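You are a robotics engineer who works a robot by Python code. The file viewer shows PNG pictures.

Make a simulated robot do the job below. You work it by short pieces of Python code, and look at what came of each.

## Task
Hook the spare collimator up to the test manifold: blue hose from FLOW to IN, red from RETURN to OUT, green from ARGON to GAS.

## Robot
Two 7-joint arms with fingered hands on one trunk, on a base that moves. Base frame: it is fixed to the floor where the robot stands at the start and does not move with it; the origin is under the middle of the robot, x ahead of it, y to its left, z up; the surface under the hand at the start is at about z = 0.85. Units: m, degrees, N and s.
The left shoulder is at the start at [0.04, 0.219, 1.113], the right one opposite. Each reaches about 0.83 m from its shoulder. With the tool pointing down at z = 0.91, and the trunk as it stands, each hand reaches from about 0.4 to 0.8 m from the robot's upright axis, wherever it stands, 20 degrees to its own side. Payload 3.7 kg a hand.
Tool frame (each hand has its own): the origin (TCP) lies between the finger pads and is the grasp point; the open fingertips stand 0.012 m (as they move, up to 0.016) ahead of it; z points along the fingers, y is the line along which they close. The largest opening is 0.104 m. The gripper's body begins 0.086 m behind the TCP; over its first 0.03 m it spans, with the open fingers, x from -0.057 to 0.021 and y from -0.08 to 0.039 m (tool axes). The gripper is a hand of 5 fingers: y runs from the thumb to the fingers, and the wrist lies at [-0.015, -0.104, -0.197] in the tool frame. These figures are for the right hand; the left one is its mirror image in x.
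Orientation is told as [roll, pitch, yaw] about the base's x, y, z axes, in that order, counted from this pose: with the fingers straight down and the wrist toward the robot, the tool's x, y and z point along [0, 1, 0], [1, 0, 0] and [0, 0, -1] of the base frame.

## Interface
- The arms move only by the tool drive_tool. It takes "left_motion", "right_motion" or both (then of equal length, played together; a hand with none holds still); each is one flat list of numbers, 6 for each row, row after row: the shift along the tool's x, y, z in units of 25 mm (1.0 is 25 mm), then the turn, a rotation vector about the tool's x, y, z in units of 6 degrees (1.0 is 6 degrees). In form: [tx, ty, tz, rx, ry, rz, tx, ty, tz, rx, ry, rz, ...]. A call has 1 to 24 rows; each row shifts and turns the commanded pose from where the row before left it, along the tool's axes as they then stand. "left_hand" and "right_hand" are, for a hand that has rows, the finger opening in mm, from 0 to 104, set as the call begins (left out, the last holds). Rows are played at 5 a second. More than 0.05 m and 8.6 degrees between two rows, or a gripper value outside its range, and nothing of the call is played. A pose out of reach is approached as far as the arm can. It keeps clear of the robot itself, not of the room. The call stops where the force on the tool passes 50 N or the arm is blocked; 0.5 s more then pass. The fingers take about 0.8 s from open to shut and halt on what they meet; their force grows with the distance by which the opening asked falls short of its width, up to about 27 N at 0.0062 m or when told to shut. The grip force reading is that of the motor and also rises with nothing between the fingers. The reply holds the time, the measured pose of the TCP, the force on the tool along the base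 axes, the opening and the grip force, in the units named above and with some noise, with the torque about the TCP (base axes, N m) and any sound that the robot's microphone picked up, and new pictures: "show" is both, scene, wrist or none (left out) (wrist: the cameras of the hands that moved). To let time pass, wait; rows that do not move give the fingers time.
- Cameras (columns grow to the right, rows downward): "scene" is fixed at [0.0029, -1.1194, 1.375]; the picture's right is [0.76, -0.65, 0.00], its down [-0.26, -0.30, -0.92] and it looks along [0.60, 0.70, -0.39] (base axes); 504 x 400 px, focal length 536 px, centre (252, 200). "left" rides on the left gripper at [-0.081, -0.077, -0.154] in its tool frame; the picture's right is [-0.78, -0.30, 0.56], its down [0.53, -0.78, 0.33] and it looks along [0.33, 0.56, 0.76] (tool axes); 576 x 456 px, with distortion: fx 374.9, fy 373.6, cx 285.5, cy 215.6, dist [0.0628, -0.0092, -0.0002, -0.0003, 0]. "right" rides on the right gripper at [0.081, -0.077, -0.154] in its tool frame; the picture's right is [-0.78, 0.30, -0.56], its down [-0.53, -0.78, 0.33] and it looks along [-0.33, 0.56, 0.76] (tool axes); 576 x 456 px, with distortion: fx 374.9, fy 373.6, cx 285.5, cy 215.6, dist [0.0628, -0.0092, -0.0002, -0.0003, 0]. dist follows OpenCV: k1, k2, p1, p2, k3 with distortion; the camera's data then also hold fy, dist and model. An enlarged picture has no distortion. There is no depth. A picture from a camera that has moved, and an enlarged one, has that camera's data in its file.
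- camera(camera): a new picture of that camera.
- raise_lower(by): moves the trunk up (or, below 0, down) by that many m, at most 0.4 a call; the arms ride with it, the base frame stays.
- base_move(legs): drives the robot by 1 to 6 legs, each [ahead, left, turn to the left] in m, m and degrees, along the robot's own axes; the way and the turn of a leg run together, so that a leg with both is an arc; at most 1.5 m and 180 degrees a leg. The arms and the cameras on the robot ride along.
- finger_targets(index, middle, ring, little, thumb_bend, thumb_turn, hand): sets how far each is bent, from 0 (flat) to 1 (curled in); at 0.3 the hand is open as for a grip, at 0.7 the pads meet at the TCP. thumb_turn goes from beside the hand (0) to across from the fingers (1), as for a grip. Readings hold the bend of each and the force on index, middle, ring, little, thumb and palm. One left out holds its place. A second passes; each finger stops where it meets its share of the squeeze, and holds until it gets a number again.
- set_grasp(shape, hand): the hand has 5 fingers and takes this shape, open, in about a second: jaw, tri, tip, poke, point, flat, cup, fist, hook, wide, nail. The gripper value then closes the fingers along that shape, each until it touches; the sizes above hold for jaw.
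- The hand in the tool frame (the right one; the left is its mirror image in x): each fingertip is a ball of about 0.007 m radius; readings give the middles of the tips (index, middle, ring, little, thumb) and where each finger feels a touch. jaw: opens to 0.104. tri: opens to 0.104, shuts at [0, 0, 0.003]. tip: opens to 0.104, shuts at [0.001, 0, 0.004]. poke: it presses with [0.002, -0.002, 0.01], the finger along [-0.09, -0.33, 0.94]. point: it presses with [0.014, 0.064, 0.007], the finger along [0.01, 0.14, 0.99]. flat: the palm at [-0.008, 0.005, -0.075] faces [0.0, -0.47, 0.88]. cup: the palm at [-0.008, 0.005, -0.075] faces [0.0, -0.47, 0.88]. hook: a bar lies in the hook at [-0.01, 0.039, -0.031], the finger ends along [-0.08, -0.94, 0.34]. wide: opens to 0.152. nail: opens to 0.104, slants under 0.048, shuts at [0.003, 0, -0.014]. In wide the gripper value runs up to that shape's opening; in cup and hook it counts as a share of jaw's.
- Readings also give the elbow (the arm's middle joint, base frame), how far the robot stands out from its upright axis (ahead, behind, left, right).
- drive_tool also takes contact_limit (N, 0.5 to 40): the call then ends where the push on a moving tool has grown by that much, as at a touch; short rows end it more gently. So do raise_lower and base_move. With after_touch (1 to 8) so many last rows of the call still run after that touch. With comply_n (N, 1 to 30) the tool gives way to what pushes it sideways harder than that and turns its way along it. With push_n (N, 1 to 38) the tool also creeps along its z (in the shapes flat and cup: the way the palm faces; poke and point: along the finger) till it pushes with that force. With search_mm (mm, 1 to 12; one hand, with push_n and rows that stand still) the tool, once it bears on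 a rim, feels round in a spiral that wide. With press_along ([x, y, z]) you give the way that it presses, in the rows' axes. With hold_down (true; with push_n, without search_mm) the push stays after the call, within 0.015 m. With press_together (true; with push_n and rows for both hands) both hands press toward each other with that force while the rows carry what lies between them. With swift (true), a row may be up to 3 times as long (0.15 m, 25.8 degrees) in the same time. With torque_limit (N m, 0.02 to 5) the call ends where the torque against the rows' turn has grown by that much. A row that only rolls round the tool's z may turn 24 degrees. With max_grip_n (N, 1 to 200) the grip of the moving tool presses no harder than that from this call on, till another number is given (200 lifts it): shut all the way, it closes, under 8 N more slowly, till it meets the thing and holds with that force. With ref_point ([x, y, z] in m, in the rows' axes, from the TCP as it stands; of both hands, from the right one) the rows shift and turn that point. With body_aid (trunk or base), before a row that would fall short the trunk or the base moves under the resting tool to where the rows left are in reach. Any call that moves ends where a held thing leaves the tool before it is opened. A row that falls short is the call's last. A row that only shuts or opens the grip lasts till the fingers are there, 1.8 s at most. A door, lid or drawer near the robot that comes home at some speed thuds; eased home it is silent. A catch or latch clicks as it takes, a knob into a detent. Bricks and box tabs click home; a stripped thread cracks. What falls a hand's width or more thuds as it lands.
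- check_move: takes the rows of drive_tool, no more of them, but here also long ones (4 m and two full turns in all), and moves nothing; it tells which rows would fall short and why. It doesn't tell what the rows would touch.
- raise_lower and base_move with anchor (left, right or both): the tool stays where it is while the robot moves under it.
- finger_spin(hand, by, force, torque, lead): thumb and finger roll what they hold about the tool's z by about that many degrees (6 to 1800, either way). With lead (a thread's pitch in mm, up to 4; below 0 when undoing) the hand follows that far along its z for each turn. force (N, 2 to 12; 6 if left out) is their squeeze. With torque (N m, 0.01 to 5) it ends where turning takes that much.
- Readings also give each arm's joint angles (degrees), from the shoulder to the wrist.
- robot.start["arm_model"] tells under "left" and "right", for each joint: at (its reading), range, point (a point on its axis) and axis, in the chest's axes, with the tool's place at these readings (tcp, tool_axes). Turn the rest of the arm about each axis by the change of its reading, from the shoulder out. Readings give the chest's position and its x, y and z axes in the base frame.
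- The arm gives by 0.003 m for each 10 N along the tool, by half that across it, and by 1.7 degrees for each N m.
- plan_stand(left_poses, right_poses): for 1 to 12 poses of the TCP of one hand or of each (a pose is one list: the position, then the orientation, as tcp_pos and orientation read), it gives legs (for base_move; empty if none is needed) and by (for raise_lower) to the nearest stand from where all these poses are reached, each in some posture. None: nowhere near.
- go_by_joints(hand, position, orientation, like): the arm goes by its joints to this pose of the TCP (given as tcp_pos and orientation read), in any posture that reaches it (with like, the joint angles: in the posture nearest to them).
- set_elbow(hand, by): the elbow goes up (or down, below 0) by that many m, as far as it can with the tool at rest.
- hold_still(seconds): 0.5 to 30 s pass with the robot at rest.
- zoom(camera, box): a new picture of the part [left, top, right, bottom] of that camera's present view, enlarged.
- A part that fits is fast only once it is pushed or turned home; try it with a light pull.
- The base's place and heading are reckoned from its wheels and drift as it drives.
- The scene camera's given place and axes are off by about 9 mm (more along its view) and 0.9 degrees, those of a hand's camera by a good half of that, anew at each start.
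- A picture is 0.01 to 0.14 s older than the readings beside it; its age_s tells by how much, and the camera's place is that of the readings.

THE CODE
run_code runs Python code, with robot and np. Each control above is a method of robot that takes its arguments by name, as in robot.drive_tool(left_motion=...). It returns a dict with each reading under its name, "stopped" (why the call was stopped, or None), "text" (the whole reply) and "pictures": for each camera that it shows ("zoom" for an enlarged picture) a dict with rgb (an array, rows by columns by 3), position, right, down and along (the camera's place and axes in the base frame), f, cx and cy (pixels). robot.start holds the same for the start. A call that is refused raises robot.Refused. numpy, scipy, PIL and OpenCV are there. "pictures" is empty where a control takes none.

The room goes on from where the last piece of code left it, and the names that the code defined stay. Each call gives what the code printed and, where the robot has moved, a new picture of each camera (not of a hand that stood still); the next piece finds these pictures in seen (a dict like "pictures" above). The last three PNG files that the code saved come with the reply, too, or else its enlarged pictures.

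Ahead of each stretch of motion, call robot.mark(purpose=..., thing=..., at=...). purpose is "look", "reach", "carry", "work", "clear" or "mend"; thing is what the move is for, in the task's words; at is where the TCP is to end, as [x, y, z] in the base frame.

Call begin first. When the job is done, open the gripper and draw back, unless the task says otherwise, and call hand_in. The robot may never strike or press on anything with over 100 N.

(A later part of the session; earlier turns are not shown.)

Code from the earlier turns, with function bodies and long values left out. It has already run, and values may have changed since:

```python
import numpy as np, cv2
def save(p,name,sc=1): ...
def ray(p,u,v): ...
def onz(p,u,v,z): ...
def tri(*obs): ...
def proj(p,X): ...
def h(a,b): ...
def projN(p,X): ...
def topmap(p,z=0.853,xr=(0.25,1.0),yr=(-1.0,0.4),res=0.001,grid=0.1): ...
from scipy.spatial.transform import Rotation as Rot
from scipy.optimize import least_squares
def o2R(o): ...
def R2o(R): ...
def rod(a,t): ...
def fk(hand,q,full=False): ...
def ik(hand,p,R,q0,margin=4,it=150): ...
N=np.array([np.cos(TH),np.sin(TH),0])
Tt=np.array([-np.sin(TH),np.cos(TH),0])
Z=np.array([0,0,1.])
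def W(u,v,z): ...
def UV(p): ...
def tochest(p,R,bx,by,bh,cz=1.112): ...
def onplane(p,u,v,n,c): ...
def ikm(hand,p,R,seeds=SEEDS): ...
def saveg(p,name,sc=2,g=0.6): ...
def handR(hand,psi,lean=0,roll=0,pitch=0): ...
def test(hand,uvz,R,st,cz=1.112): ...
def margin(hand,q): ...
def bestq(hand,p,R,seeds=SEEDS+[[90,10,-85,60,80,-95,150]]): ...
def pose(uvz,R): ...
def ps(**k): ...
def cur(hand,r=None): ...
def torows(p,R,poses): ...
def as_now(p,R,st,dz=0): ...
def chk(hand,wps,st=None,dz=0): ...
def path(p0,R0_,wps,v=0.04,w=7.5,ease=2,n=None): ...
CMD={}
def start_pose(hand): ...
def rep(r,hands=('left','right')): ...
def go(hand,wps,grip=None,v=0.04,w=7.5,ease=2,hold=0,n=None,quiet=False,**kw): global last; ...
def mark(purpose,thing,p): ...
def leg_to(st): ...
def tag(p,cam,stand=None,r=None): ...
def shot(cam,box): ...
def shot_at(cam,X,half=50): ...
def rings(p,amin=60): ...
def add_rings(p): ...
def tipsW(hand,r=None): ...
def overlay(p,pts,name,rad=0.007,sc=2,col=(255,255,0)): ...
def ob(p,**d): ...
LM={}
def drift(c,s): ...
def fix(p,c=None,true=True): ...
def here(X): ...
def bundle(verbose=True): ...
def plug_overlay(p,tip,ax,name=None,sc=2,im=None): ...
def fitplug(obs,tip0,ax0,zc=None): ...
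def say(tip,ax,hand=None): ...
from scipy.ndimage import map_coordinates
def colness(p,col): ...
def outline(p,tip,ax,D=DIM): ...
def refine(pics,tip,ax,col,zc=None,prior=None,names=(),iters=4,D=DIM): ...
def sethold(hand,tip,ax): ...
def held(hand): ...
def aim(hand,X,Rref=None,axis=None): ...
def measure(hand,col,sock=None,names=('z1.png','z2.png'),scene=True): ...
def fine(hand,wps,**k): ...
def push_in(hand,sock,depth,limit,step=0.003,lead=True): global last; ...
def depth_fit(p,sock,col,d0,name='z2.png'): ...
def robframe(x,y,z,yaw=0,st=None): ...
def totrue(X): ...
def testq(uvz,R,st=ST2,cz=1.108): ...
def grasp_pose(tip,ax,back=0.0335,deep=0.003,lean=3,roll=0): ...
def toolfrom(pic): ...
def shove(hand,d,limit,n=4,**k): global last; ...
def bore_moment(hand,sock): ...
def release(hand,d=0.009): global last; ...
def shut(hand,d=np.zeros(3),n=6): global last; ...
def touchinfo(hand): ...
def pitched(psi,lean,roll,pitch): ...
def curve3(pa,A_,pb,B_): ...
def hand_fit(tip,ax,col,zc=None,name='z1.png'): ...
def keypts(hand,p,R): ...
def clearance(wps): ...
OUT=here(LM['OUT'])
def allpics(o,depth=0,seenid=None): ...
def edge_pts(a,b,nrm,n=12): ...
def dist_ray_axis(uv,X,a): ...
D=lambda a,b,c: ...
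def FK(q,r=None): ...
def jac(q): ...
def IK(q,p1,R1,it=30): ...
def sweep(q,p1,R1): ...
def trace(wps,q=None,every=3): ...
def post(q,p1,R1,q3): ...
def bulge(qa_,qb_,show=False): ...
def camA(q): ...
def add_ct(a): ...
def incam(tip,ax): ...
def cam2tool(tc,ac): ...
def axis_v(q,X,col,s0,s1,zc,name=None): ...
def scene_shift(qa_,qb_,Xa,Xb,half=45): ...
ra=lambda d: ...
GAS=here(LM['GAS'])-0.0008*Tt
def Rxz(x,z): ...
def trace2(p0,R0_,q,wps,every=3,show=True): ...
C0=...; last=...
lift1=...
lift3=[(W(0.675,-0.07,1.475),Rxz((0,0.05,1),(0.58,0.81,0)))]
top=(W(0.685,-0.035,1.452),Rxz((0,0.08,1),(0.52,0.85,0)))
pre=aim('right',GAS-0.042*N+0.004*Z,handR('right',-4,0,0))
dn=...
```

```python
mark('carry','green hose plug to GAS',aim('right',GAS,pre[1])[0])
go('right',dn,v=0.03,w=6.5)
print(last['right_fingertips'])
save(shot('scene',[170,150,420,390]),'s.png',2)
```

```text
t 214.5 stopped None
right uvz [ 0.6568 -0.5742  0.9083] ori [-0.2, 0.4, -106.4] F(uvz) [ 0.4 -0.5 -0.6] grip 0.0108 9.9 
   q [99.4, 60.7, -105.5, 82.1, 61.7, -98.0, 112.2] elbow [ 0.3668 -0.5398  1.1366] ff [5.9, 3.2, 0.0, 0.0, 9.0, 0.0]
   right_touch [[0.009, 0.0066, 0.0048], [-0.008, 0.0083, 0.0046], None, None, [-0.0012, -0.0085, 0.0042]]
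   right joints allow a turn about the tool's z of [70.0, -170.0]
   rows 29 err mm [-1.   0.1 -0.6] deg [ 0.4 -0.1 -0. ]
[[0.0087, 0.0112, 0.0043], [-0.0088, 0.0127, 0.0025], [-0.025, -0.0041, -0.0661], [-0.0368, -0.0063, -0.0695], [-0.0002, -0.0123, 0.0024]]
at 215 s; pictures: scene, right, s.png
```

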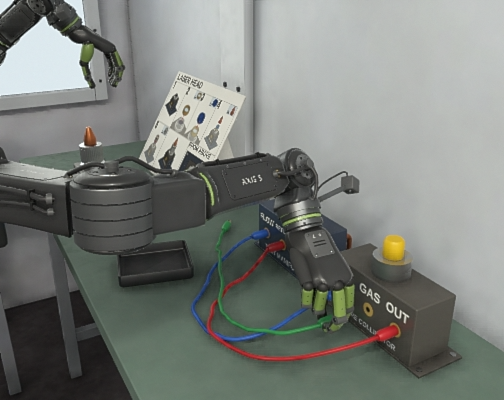

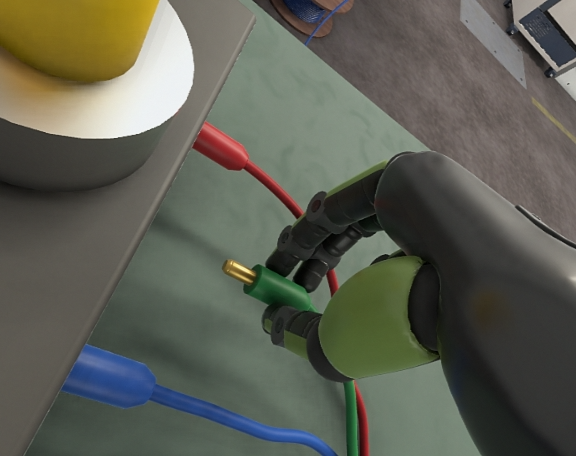

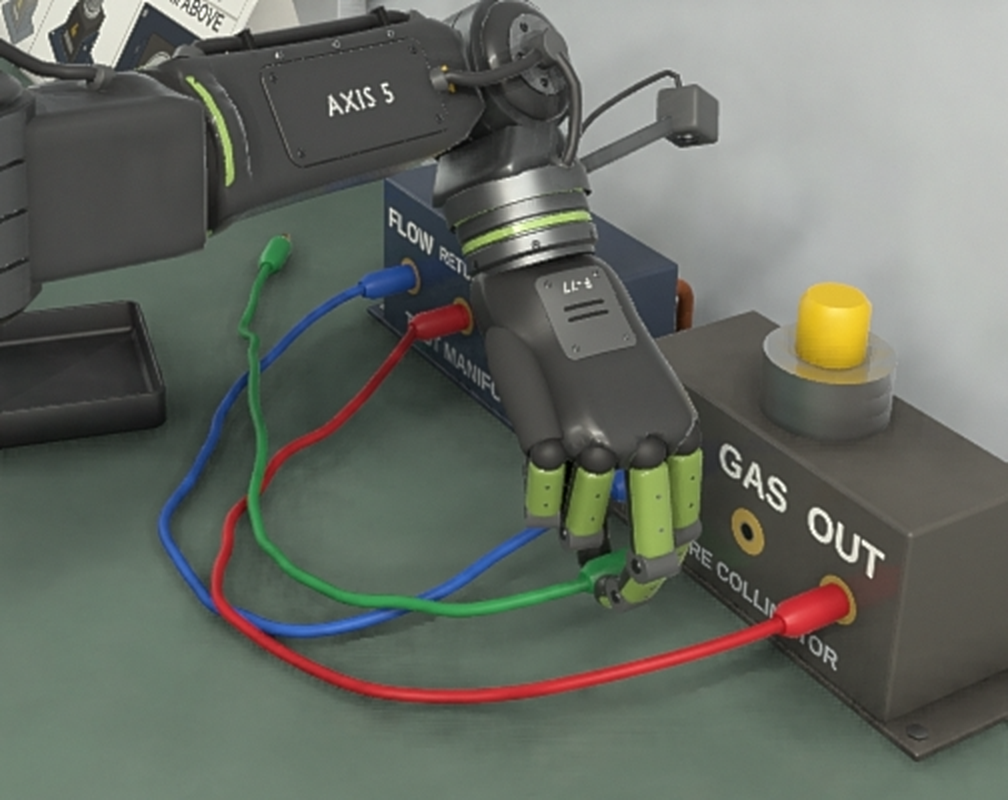

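```python
tip,ax=held('right')
qp=fix(shot_at('right',[tip+0.012*ax,tip-0.06*ax],30),true=False)
qs=fix(shot_at('scene',[GAS+0.02*N,tip-0.06*ax],14),true=False)
tc=qp['position']+camA(qp)@C0[0];ac=camA(qp)@C0[1];say(tc,ac)
t1,a1=refine([qp],tc,ac,'green',names=('z1.png',));say(t1,a1,'right')
t2,a2=refine([qp,qs],t1,a1,'green',names=('z1.png','z2.png'));say(t2,a2,'right')
INs=here(LM['IN'])
vI=axis_v(fix(shot_at('right',[INs,INs-0.04*N],30),true=False),INs,'blue',0.012,0.025,0.9003)
vO=axis_v(fix(shot_at('right',[OUT,OUT-0.04*N],30),true=False),OUT,'red',0.012,0.025,0.9003,'z3.png')
print('GAS v %.4f spacing %.4f'%((vI+vO)/2,vI-vO),UV(qp['position']))
```

```text
tip [ 0.6901 -0.5746  0.9035] heading 0.0 pitch -0.0
edges [56] median res mm 0.06
tip [ 0.6893 -0.5754  0.8994] heading -1.1 pitch -2.5
  in tool [32.5 -1.2  8.8] [ 0.998 -0.057  0.041]
edges [56, 3] median res mm 0.07
tip [ 0.6899 -0.5747  0.9012] heading -1.0 pitch -1.7
  in tool [33. -2.  7.] [ 0.998 -0.059  0.026]
edges 12 12 radius 0.0080 v -0.5147
edges 12 12 radius 0.0080 v -0.6354
GAS v -0.5751 spacing 0.1207 [ 0.7462 -0.5045  1.066 ]
at 215 s; pictures: z1.png, z2.png, z3.png
```

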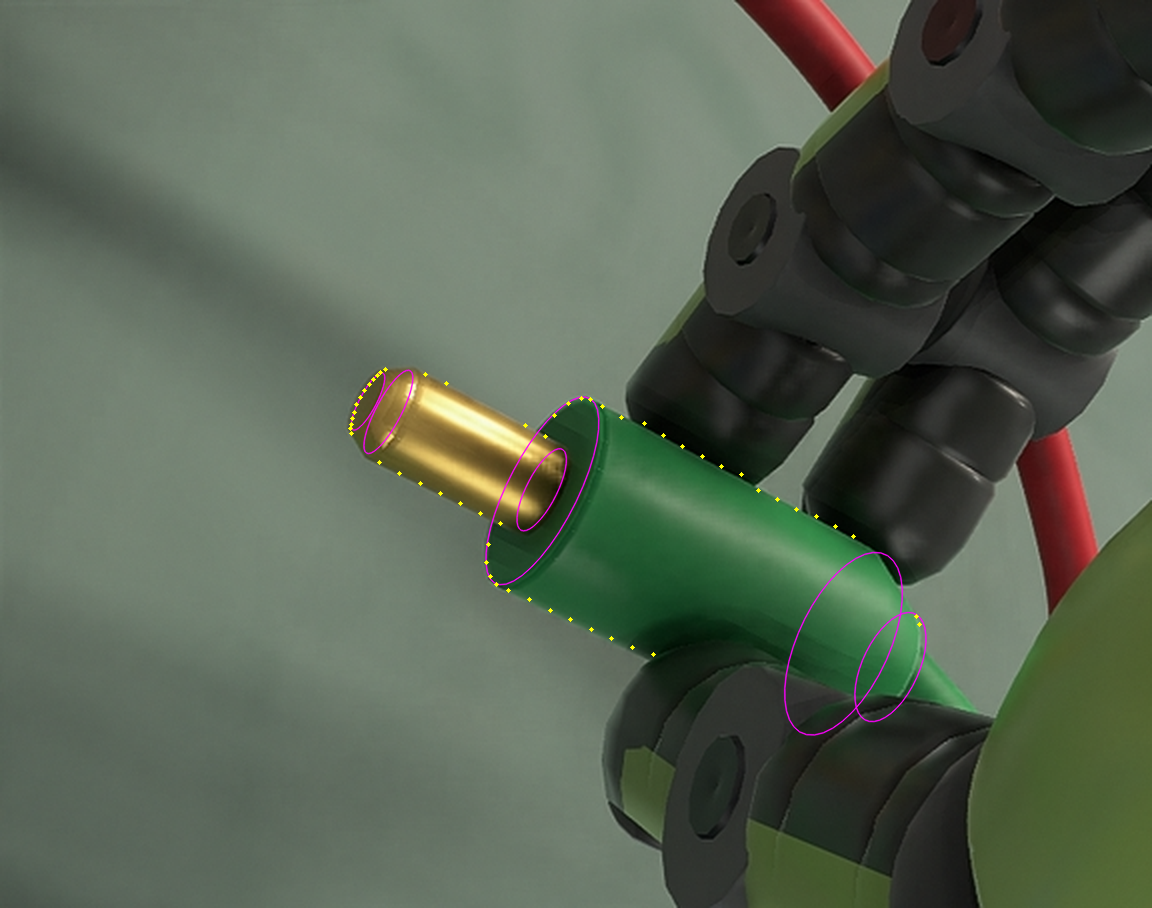

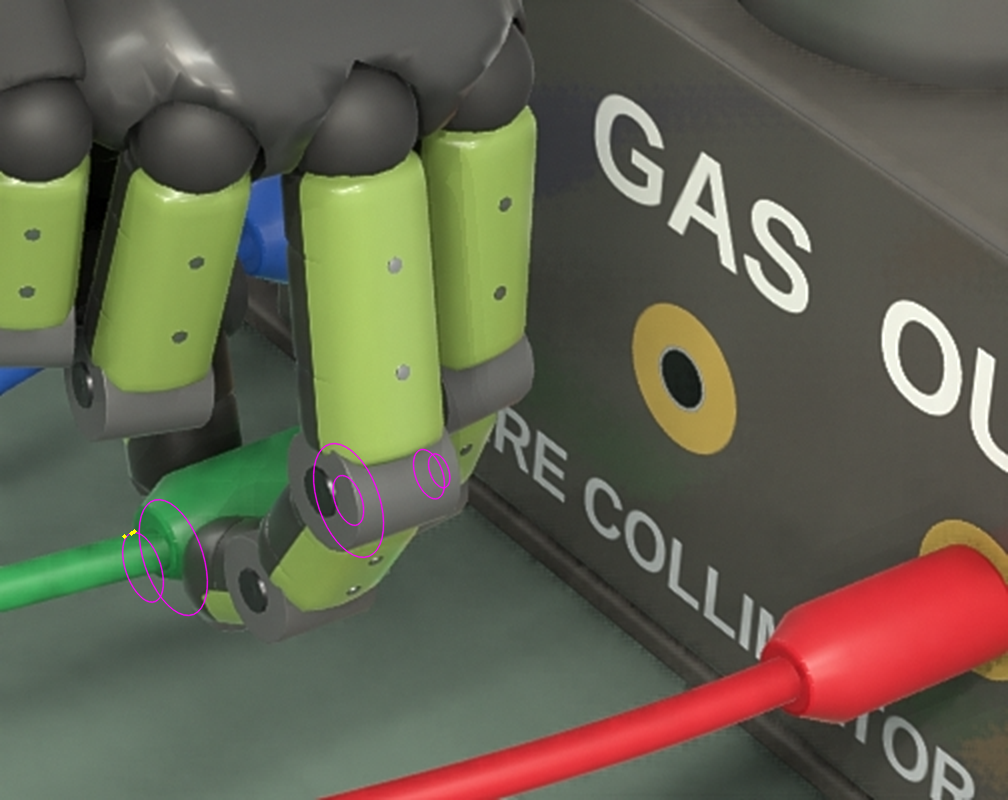

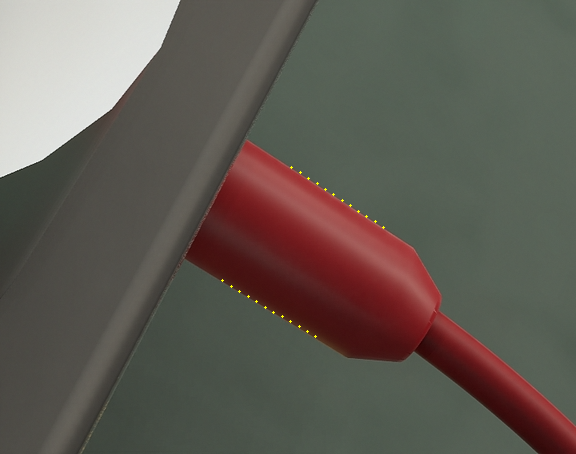

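```python
def edge_obs(q,tip,ax,col,rng=0.002,only_body=True,smin=0):
    c=colness(q,col);M=[]
    for X,nn,k in outline(q,tip,ax):
        if k!='body' or (tip-X)@ax<smin:continue
        u=proj(q,X);n2=proj(q,X+1e-4*nn)-u;n2/=np.linalg.norm(n2);ppm=q['f']/((X-q['position'])@q['along'])
        t=np.linspace(-rng-0.0005,rng+0.0005,41);uv=u+np.outer(t*ppm,n2)
        if uv.min()<0 or uv[:,0].max()>c.shape[1]-1 or uv[:,1].max()>c.shape[0]-1:continue
        f=map_coordinates(c,uv[:,::-1].T,order=1);hi,lo=f[:6].mean(),f[-6:].mean()
        if hi<0.45 or hi-lo<0.35:continue
        i=np.argmax(f<(hi+lo)/2);t0=t[i-1]+(t[i]-t[i-1])*(f[i-1]-(hi+lo)/2)/max(f[i-1]-f[i],1e-6)
        M.append((q,X,u+t0*ppm*n2,n2,ppm))
    return M
def tie(refs,smin=0.026):
    """shift of the hand camera's stated place that puts the seated plugs where they are"""
    qs_=[(fix(shot_at('right',[X,X-0.04*N],30),true=False),X,col) for X,col in refs];d=np.zeros(3)
    for it in range(3):
        M=sum([edge_obs(dict(q,position=q['position']+d),X+0.016*N,N,col,(0.003,0.0015,0.001)[it],smin=smin) for q,X,col in qs_],[])
        s=least_squares(lambda x:np.r_[[(proj(q,X-x)-u)@n2/ppm/0.0002 for q,X,u,n2,ppm in M],(x+d)/0.002],np.zeros(3),x_scale=.001,loss='cauchy');d=d+s.x
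    print('tie',len(M),(UV(d)*1000).round(1));return d
Gs=onplane(qs,*h(683,379),N,0.7345);print('GAS by scene',UV(Gs))
d=tie([(Gs+0.06*Tt,'blue'),(Gs-0.06*Tt,'red')])
qp_=dict(qp,position=qp['position']+d)
def fit2(qp_,qs,tip,ax,col,top,rear):
    for it in range(3):
        c={'pin':colness(qp_,'gold'),'body':colness(qp_,col)};M=[]
        for X,nn,k in outline(qp_,tip,ax):
            u=proj(qp_,X);n2=proj(qp_,X+1e-4*nn)-u;n2/=np.linalg.norm(n2);ppm=qp_['f']/((X-qp_['position'])@qp_['along'])
            t=np.linspace(-0.002,0.002,41);uv=u+np.outer(t*ppm,n2);f=map_coordinates(c[k],uv[:,::-1].T,order=1);hi,lo=f[:6].mean(),f[-6:].mean()
            if hi<0.45 or hi-lo<0.35:continue
            i=np.argmax(f<(hi+lo)/2);M.append((X-tip,u+(t[i]+t[i-1])/2*ppm*n2,n2,ppm))
        e1=np.cross(ax,Z);e1/=np.linalg.norm(e1);e2=np.cross(ax,e1)
        def res(x):
            Rr=Rot.from_rotvec(x[3]*e1+x[4]*e2).as_matrix();T=tip+x[:3];a=Rr@ax
            r=[(proj(qp_,T+Rr@dX)-u)@n2/ppm/0.0003 for dX,u,n2,ppm in M]
            for uv in top:
                o,dd=ray(qs,*h(*uv));n_=np.cross(dd,a);n_/=np.linalg.norm(n_);r.append((abs((T-o)@n_)-0.008)/0.0001)
            o,dd=ray(qs,*h(*rear));w_=T-0.05*a-o;r+=list((w_-dd*(w_@dd))/0.0003)
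            return np.array(r)
        s=least_squares(res,np.zeros(5),x_scale=[.001]*3+[.02]*2,loss='soft_l1');tip=tip+s.x[:3];ax=Rot.from_rotvec(s.x[3]*e1+s.x[4]*e2).apply(ax)
    print('scene residuals',s.fun[len(M):].round(1));plug_overlay(qp_,tip,ax,'z1.png');plug_overlay(qs,tip,ax,'z2.png');return tip,ax
t2,a2=fit2(qp_,qs,t1+d,a1,'green',[(170,473),(230,451),(295,428)],(157,548));say(t2,a2,'right');print('tip - socket',(UV(t2-Gs)*1000).round(1))
```

```text
GAS by scene [ 0.7345 -0.5743  0.9009]
tie 44 [0.2 0.4 0.1]
scene residuals [ 0.3  0.5 -0.4 -1.9  3.1  0.8]
tip [ 0.6913 -0.5728  0.905 ] heading -0.3 pitch 0.4
  in tool [34.3 -4.   3.2] [ 0.997 -0.071 -0.01 ]
tip - socket [-43.2   1.6   4.1]
at 215 s; pictures: z1.png, z2.png
```

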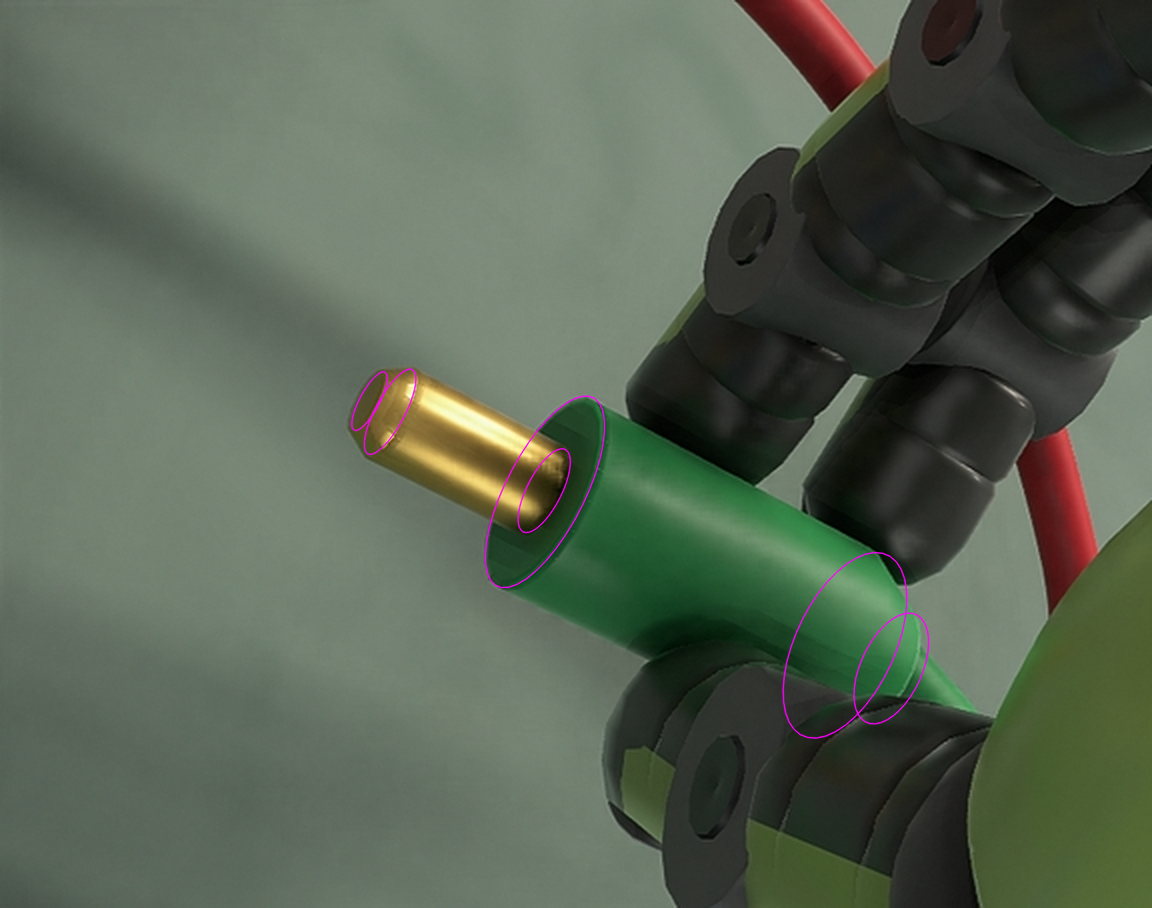

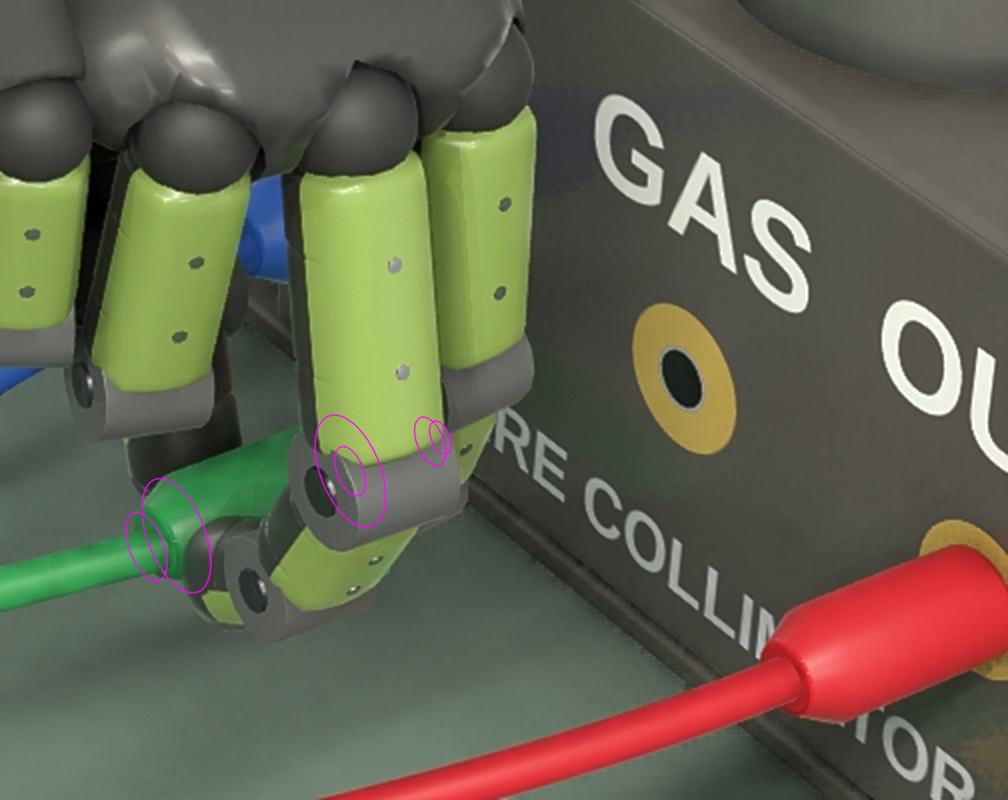

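```python
p,R=cur('right');p_pre=p.copy()
mark('work','green hose plug into GAS',p+D(0.053,-0.0012,-0.0034))
pl=[(p+D(a,b*-0.0012,b*-0.0034),R) for a,b in ((0.008,0.3),(0.018,0.7),(0.028,1),(0.036,1),(0.041,1),(0.045,1),(0.049,1),(0.053,1))]
last=robot.drive_tool(right_motion=torows(p,R,pl),contact_limit=5);CMD.pop('right',None);rep(last,('right',))
print((UV(cur('right')[0]-p)*1000).round(1),last['right_fingertips']);bore_moment('right','GAS')
qs3=fix(shot_at('scene',[Gs+0.02*N,Gs-0.06*N],14),true=False);plug_overlay(qs3,Gs+0.007*N,N,'z2.png')
print(scene_shift(qs,qs3,t2-0.045*a2,Gs+0.007*N-0.045*N,35))
```

```text
t 217.8 stopped stopped in row 8 (right hand): the force on the tool changed by as much as was asked; the commanded pose now lies on the row's line, as far along as the tool got
right uvz [ 0.706  -0.5741  0.9035] ori [-0.3, 0.4, -106.5] F(uvz) [-3.6 -1.  -0.8] grip 0.0108 13.7 
   q [96.1, 51.0, -103.7, 65.9, 62.1, -94.4, 106.9] elbow [ 0.409  -0.5104  1.1344] ff [7.1, 5.8, 0.0, 0.1, 12.2, 0.0]
   right_touch [[0.0073, 0.0065, 0.004], [-0.0084, 0.008, 0.0036], None, None, [-0.0011, -0.008, 0.0046]]
   right joints allow a turn about the tool's z of [40.0, -150.0]
   stopped in row 8 (right hand) the force on the tool changed by as much as was asked; the commanded pose now lies on the row's line, as far along as the tool got
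[49.1  0.1 -4.8] [[0.0081, 0.0122, 0.0044], [-0.0088, 0.0127, 0.0025], [-0.025, -0.0041, -0.0661], [-0.0368, -0.0063, -0.0695], [-0.0009, -0.0135, 0.0031]]
F [-3.6 -1.  -0.8] moment at bore [ 0.016 -0.004 -0.018]
(array([-0.8374,  1.0467]), np.float32(0.8200908))
at 218 s; pictures: scene, right, z2.png
```

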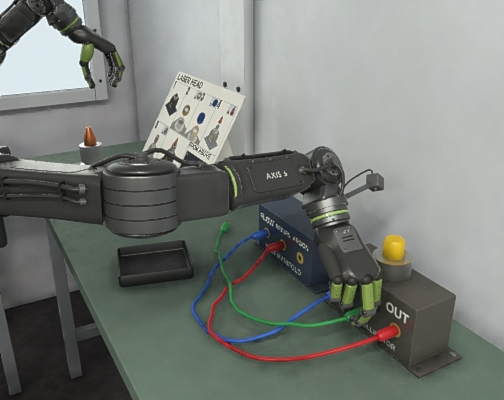

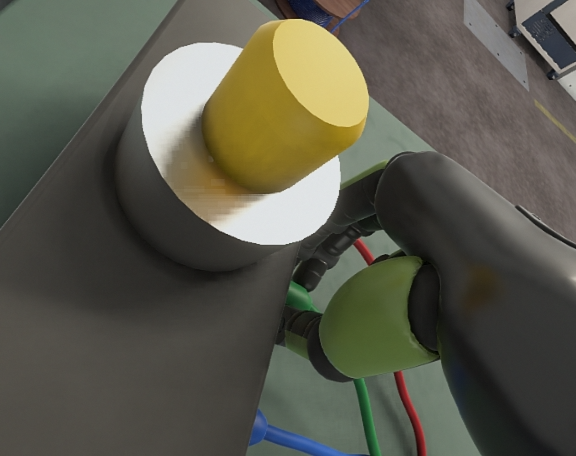

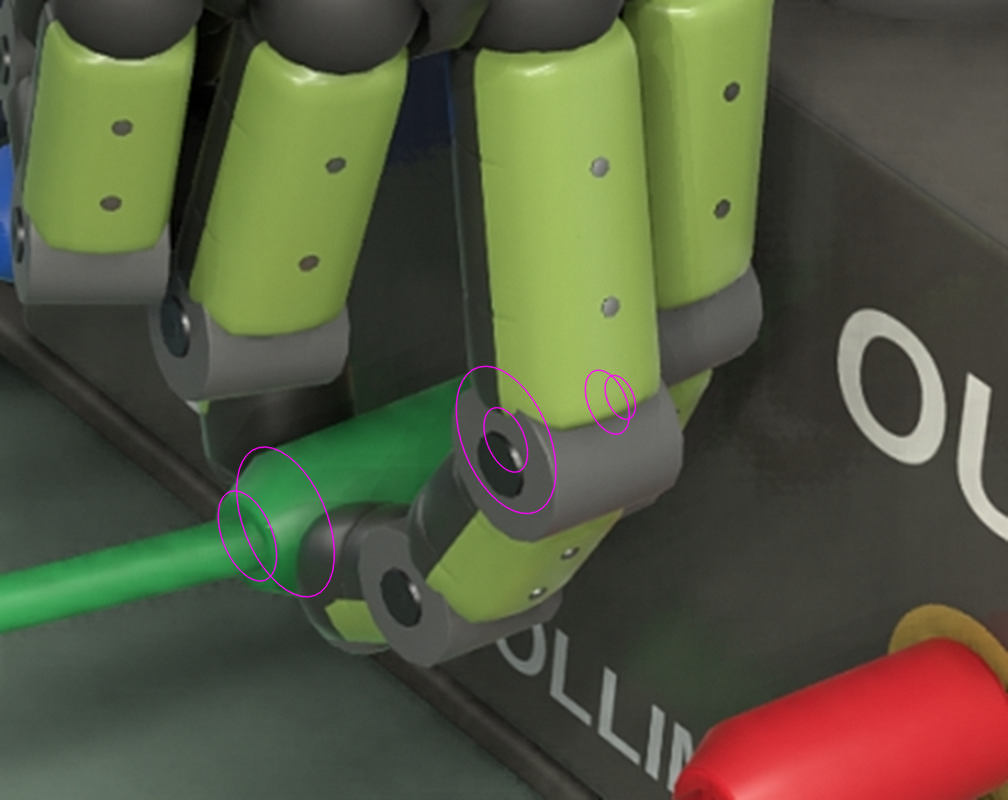

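```python
p,R=cur('right');R1=handR('right',-3,1.5,0)
mark('reach','green hose plug at GAS, grip for the push',p+D(-0.008,0,-0.004))
pl=[(p,R)]+path(p,R,[(p+D(-0.0095,0.0005,-0.0035),R1)],n=2,ease=0)
last=robot.drive_tool(right_motion=torows(p,R,pl),right_hand=26);CMD.pop('right',None);rep(last,('right',))
zs=fix(shot_at('scene',[Gs+0.02*N,Gs-0.06*N],14),true=False);plug_overlay(zs,Gs+0.007*N,N,'z2.png')
save(shot('right',[220,210,400,380]),'z1.png',2)
```

```text
t 219.4 stopped None
right uvz [ 0.6964 -0.5722  0.9033] ori [1.7, 0.0, -105.1] F(uvz) [-0.1  0.8 -0.1] grip 0.0249 0.1 
   q [96.3, 54.7, -103.7, 72.6, 60.4, -93.7, 109.6] elbow [ 0.3935 -0.5219  1.1323] ff [0.0, 0.0, 0.0, 0.0, 0.1, 0.1]
   right joints allow a turn about the tool's z of [50.0, -150.0]
at 219 s; pictures: scene, right, z2.png, z1.png
```

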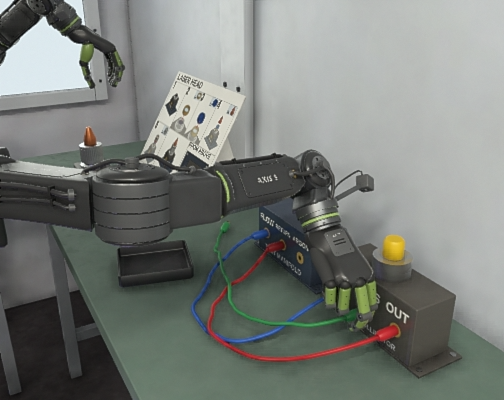

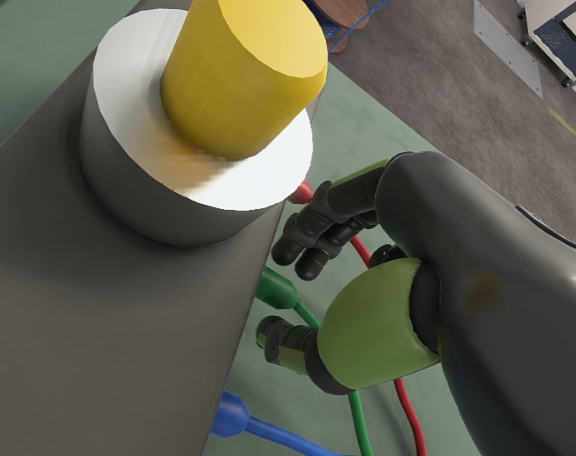

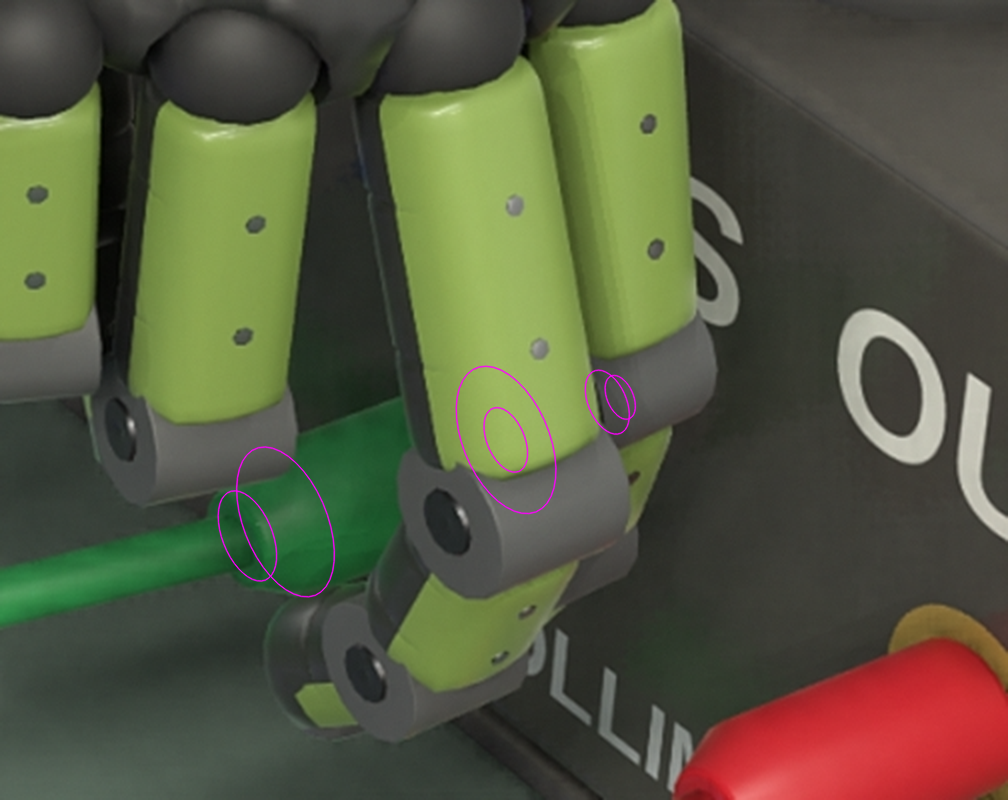

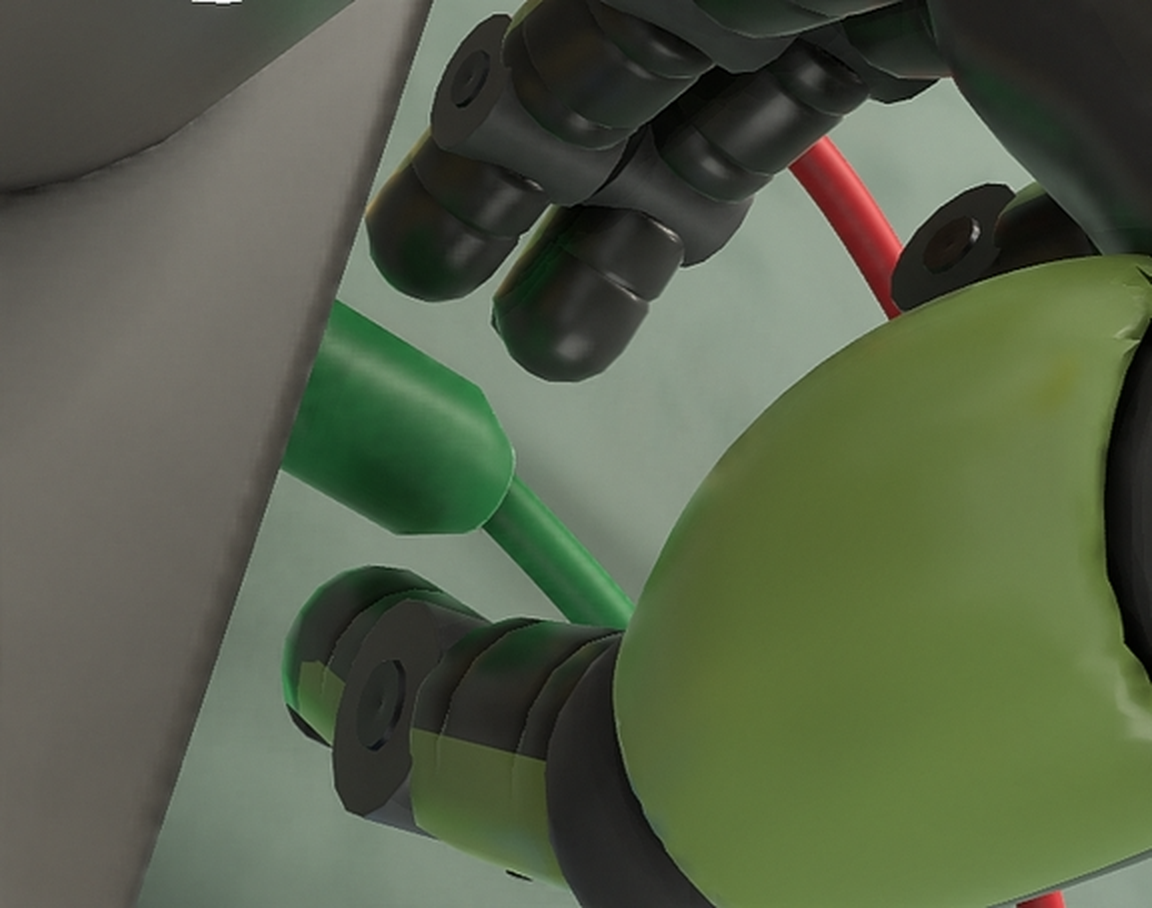

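```python
last=robot.drive_tool(right_motion=[0]*6*5,right_hand=0,max_grip_n=16);CMD.pop('right',None);rep(last,('right',))
print(last['right_fingertips']);bore_moment('right','GAS');save(shot('right',[220,210,400,380]),'z1.png',2)
```

```text
t 222.1 stopped None
right uvz [ 0.6976 -0.5729  0.9025] ori [1.6, 0.0, -105.1] F(uvz) [1.1 1.  0.1] grip 0.0093 15.2 
   q [96.3, 54.6, -103.7, 72.4, 60.4, -93.6, 109.5] elbow [ 0.3935 -0.5219  1.1323] ff [7.4, 4.5, 0.0, 0.0, 15.3, 0.0]
   left_mean force [0.03, 0.03, -0.12]
   right_mean force [0.03, 0.2, 0.06]
   right_touch [[0.0081, 0.0086, 0.0037], [-0.0057, 0.0063, 0.0037], None, None, [0.0003, -0.007, 0.0038]]
   right joints allow a turn about the tool's z of [50.0, -150.0]
[[0.0089, 0.0129, 0.0045], [-0.0107, 0.0098, 0.0042], [-0.0245, -0.0044, -0.0646], [-0.037, -0.0054, -0.0702], [0.0001, -0.0115, 0.0025]]
F [-0.   0.2  0.1] moment at bore [ 0.005  0.024 -0.019]
at 222 s; pictures: scene, right, z1.png
```

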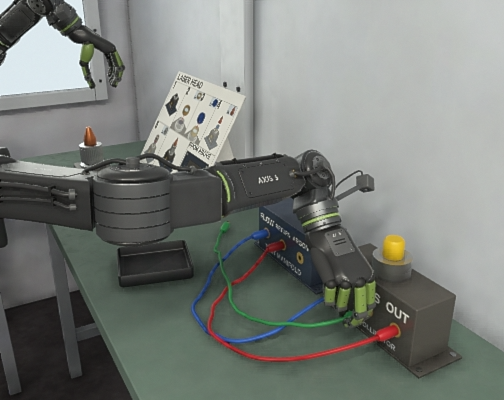

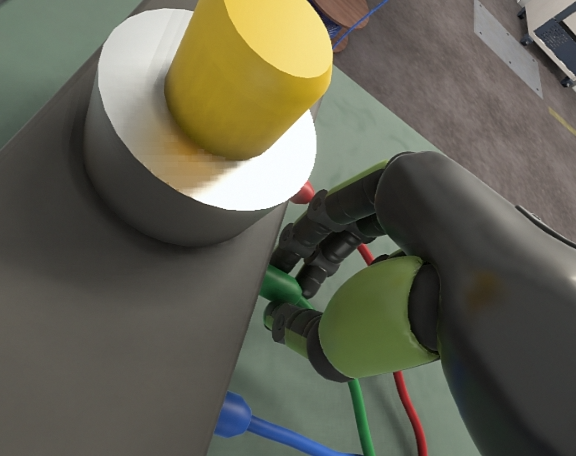

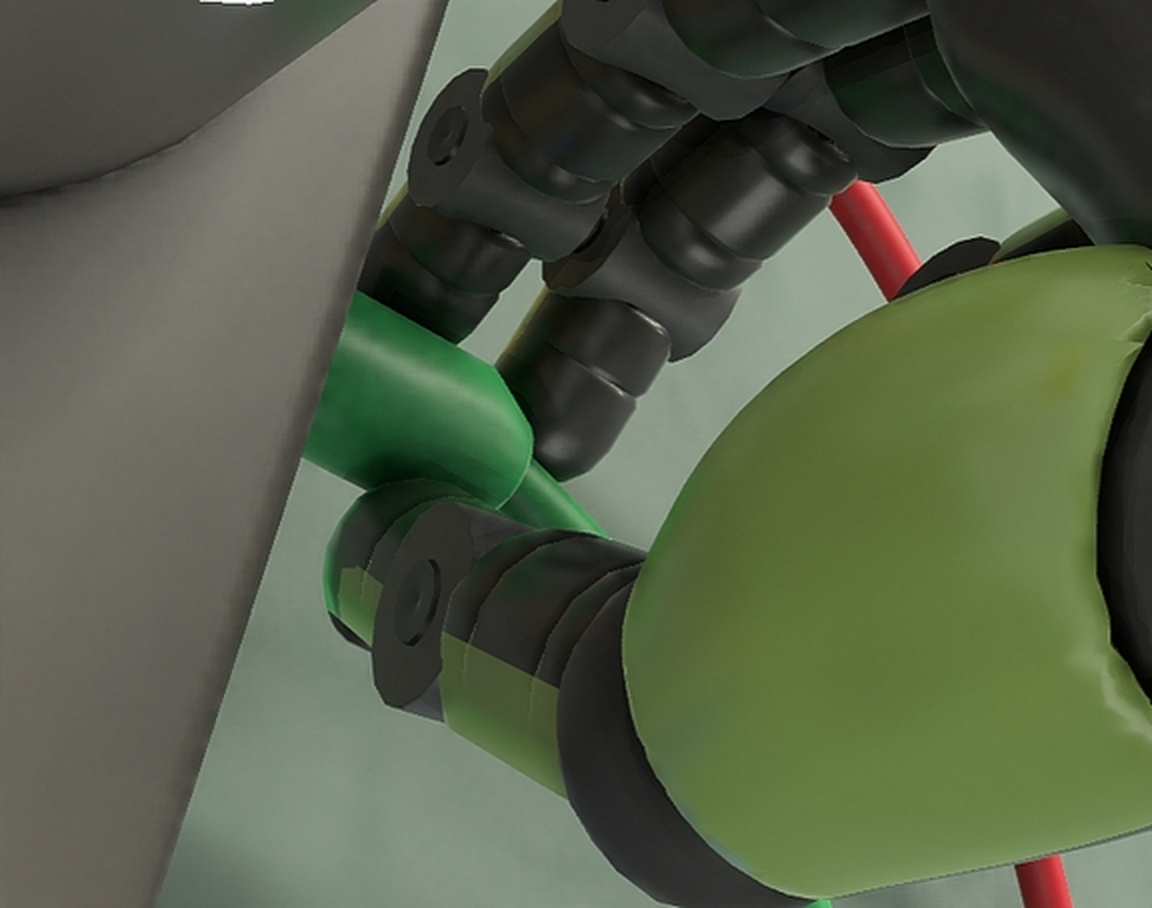

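```python
p,R=cur('right')
mark('work','green hose plug into GAS',p+0.012*N)
pl=[(p+D(d,0.06*d,0.075*d),R) for d in (0.004,0.008,0.012,0.015,0.018,0.021)]
last=robot.drive_tool(right_motion=torows(p,R,pl),max_grip_n=21,contact_limit=27);CMD.pop('right',None);rep(last,('right',))
print(last['right_fingertips']);bore_moment('right','GAS')
zs=fix(shot_at('scene',[Gs+0.02*N,Gs-0.06*N],14),true=False);plug_overlay(zs,Gs+0.016*N,N,'z2.png');None
```

```text
t 223.8 stopped None
right uvz [ 0.7102 -0.575   0.9025] ori [0.9, -0.3, -105.7] F(uvz) [-18.2   0.9   2.1] grip 0.0062 20.9 
   q [95.3, 50.6, -103.0, 65.6, 60.8, -93.3, 107.0] elbow [ 0.4128 -0.508   1.1337] ff [10.6, 7.8, 0.1, 0.0, 20.5, 0.0]
   right_touch [[0.0067, 0.0083, 0.0042], [-0.0089, 0.0066, 0.0039], None, None, [-0.0023, -0.007, 0.0027]]
   right joints allow a turn about the tool's z of [40.0, -140.0]
   heard snap
[[0.0078, 0.0134, 0.0036], [-0.0132, 0.0084, 0.0047], [-0.0245, -0.0044, -0.0646], [-0.037, -0.0054, -0.0702], [-0.003, -0.0105, 0.0027]]
F [-18.2   0.9   2.1] moment at bore [-0.025  0.126 -0.161]
at 224 s; pictures: scene, right, z2.png
```

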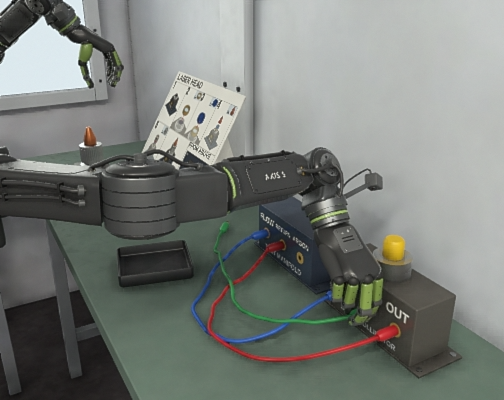

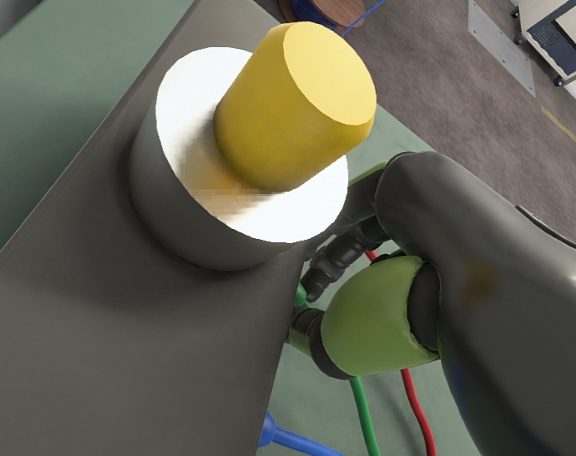

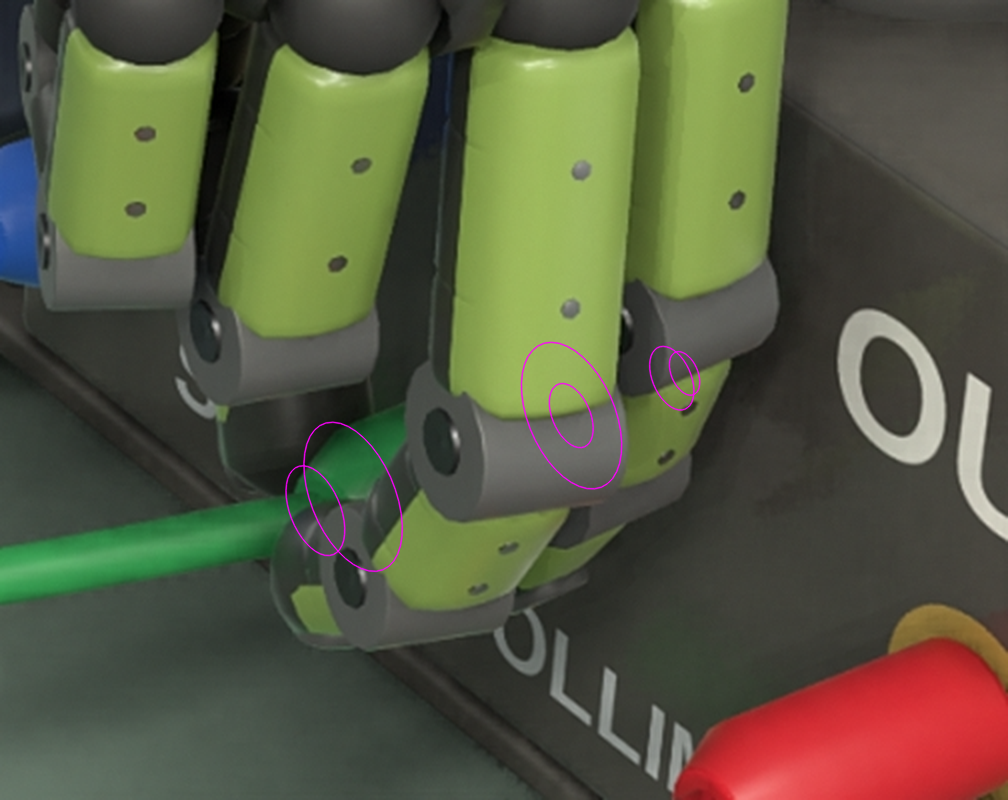

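```python
mark('work','green hose plug at GAS, light pull',cur('right')[0]-0.006*N)
p,R=cur('right')
last=robot.drive_tool(right_motion=torows(p,R,[(p+D(-0.007,-0.0005,-0.0006),R),(p+D(-0.014,-0.001,-0.0013),R),(p+D(-0.014,-0.001,-0.0013),R)]));CMD.pop('right',None)
print('pull',UV(last['right_wrist_force']).round(1),last.get('heard'),(UV(cur('right')[0]-p)*1000).round(1))
zs=fix(shot('scene',[190,200,274,267]),true=False);save(zs,'z2.png',2)
```

```text
pull [ 2.5 -1.4  1.5] None [-2.5  2.1  0.8]
at 224 s; pictures: scene, left, z2.png
```

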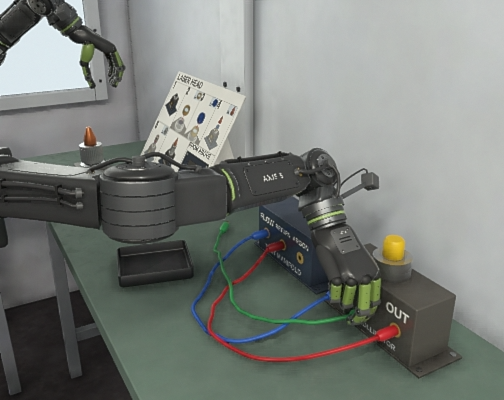

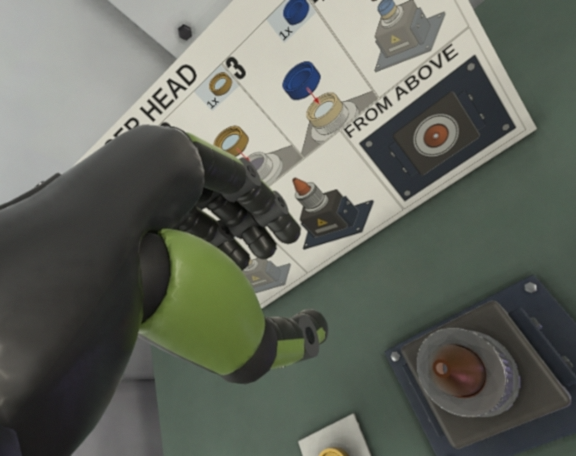

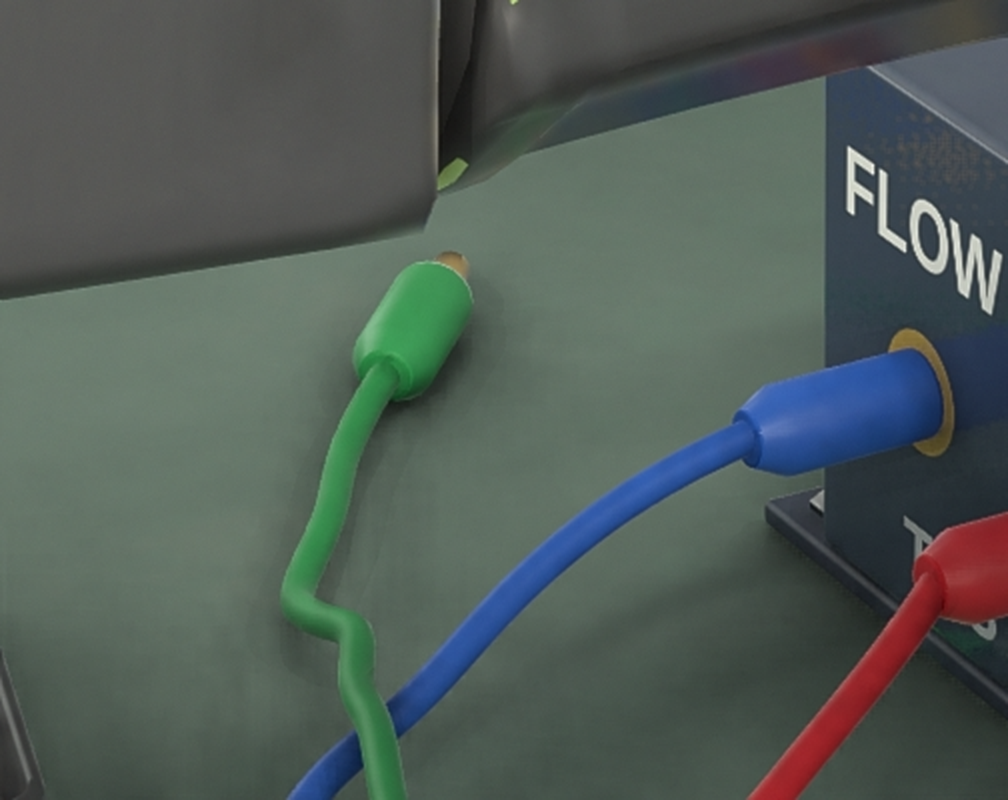

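```python
gt=onz(zs,*h(454,265),0.858);gr=onz(zs,*h(384,373),0.858);ga=(gt-gr)/np.linalg.norm(gt-gr);say(gt,ga);print(np.linalg.norm(gt-gr))
gt=(gt+gr)/2+0.025*ga;psi=np.degrees(np.arctan2(UV(ga)[1],UV(ga)[0]))
gp=gt-0.036*ga;Rg=handR('right',psi,0,0.5)
p,R=cur('right')
to_g=[(p+D(-0.012,0.002,0.04),R),(W(0.665,-0.47,0.985),handR('right',10,0,0)),(W(0.66,-0.27,0.98),handR('right',38,0,0)),(gp+0.08*Z-0.008*N-0.012*Tt,handR('right',psi-3,0,0)),(gp+0.036*Z,Rg)]
print(chk('right',to_g));trace2(p,R,np.array(last['right_joint angles']),to_g,4)
mark('clear','green hose plug at GAS',to_g[0][0])
last=robot.drive_tool(right_motion=torows(p,R,[(p,R)]+path(p,R,to_g[:1],n=2,ease=0)),right_hand=29);CMD['right']=to_g[0]
mark('reach','green hose, other plug',gp+0.004*Z)
go('right',to_g[1:],v=0.04,ease=1)
t,x=hand_fit(gt,ga,'green',zc=0.858)
depth_fit(shot_at('scene',[GAS,GAS-0.05*N],12),'GAS','green',0.01,'z3.png')
```

```text
tip [ 0.73   -0.0999  0.858 ] heading 47.3 pitch 0.0
0.048027889587711904
every row is in reach | right fingertips at the last pose, as now bent (base frame): [[0.675, -0.275, 0.888], [0.656, -0.283, 0.888], [0.638, -0.28, 0.957], [0.628, -0.286, 0.962], [0.654, -0.261, 0.889]]
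0 [ 0.704 -0.573  0.916] [  97.   54. -103.   70.   60.  -94.  107.] elbow [ 0.4   -0.516  1.137] 
4 [ 0.665 -0.47   0.985] [ 113.   55. -110.   95.   68. -103.  111.] elbow [ 0.381 -0.521  1.187] 
8 [ 0.657 -0.312  0.982] [ 115.   43. -110.  109.   74. -100.  117.] elbow [ 0.427 -0.473  1.214] 
12 [ 0.69  -0.154  0.952] [ 108.   18. -107.   96.   74.  -96.  120.] elbow [ 0.499 -0.355  1.206] 
t 229.9 stopped None
right uvz [ 0.7046 -0.1262  0.8926] ori [-0.1, 0.6, -54.9] F(uvz) [-0.1 -0.9  0.2] grip 0.03 0.1 
   q [98.5, 13.6, -105.2, 90.5, 65.9, -93.7, 118.2] elbow [ 0.5132 -0.3355  1.157 ] ff [0.0, 0.0, 0.1, 0.0, 0.0, 0.0]
   right joints allow a turn about the tool's z of [90.0, -190.0]
   rows 14 err mm [-1.6 -0.5 -1.4] deg [ 0.   0.1 -0.2]
edges [67] median res mm 0.11
tip [ 0.7287 -0.1006  0.858 ] heading 48.0 pitch -0.0
  in tool [35.2  0.6 34.5] [ 1.    -0.016 -0.001]
depth mm 15.0 score 0.79
at 230 s; pictures: scene, right, z1.png, z3.png
```

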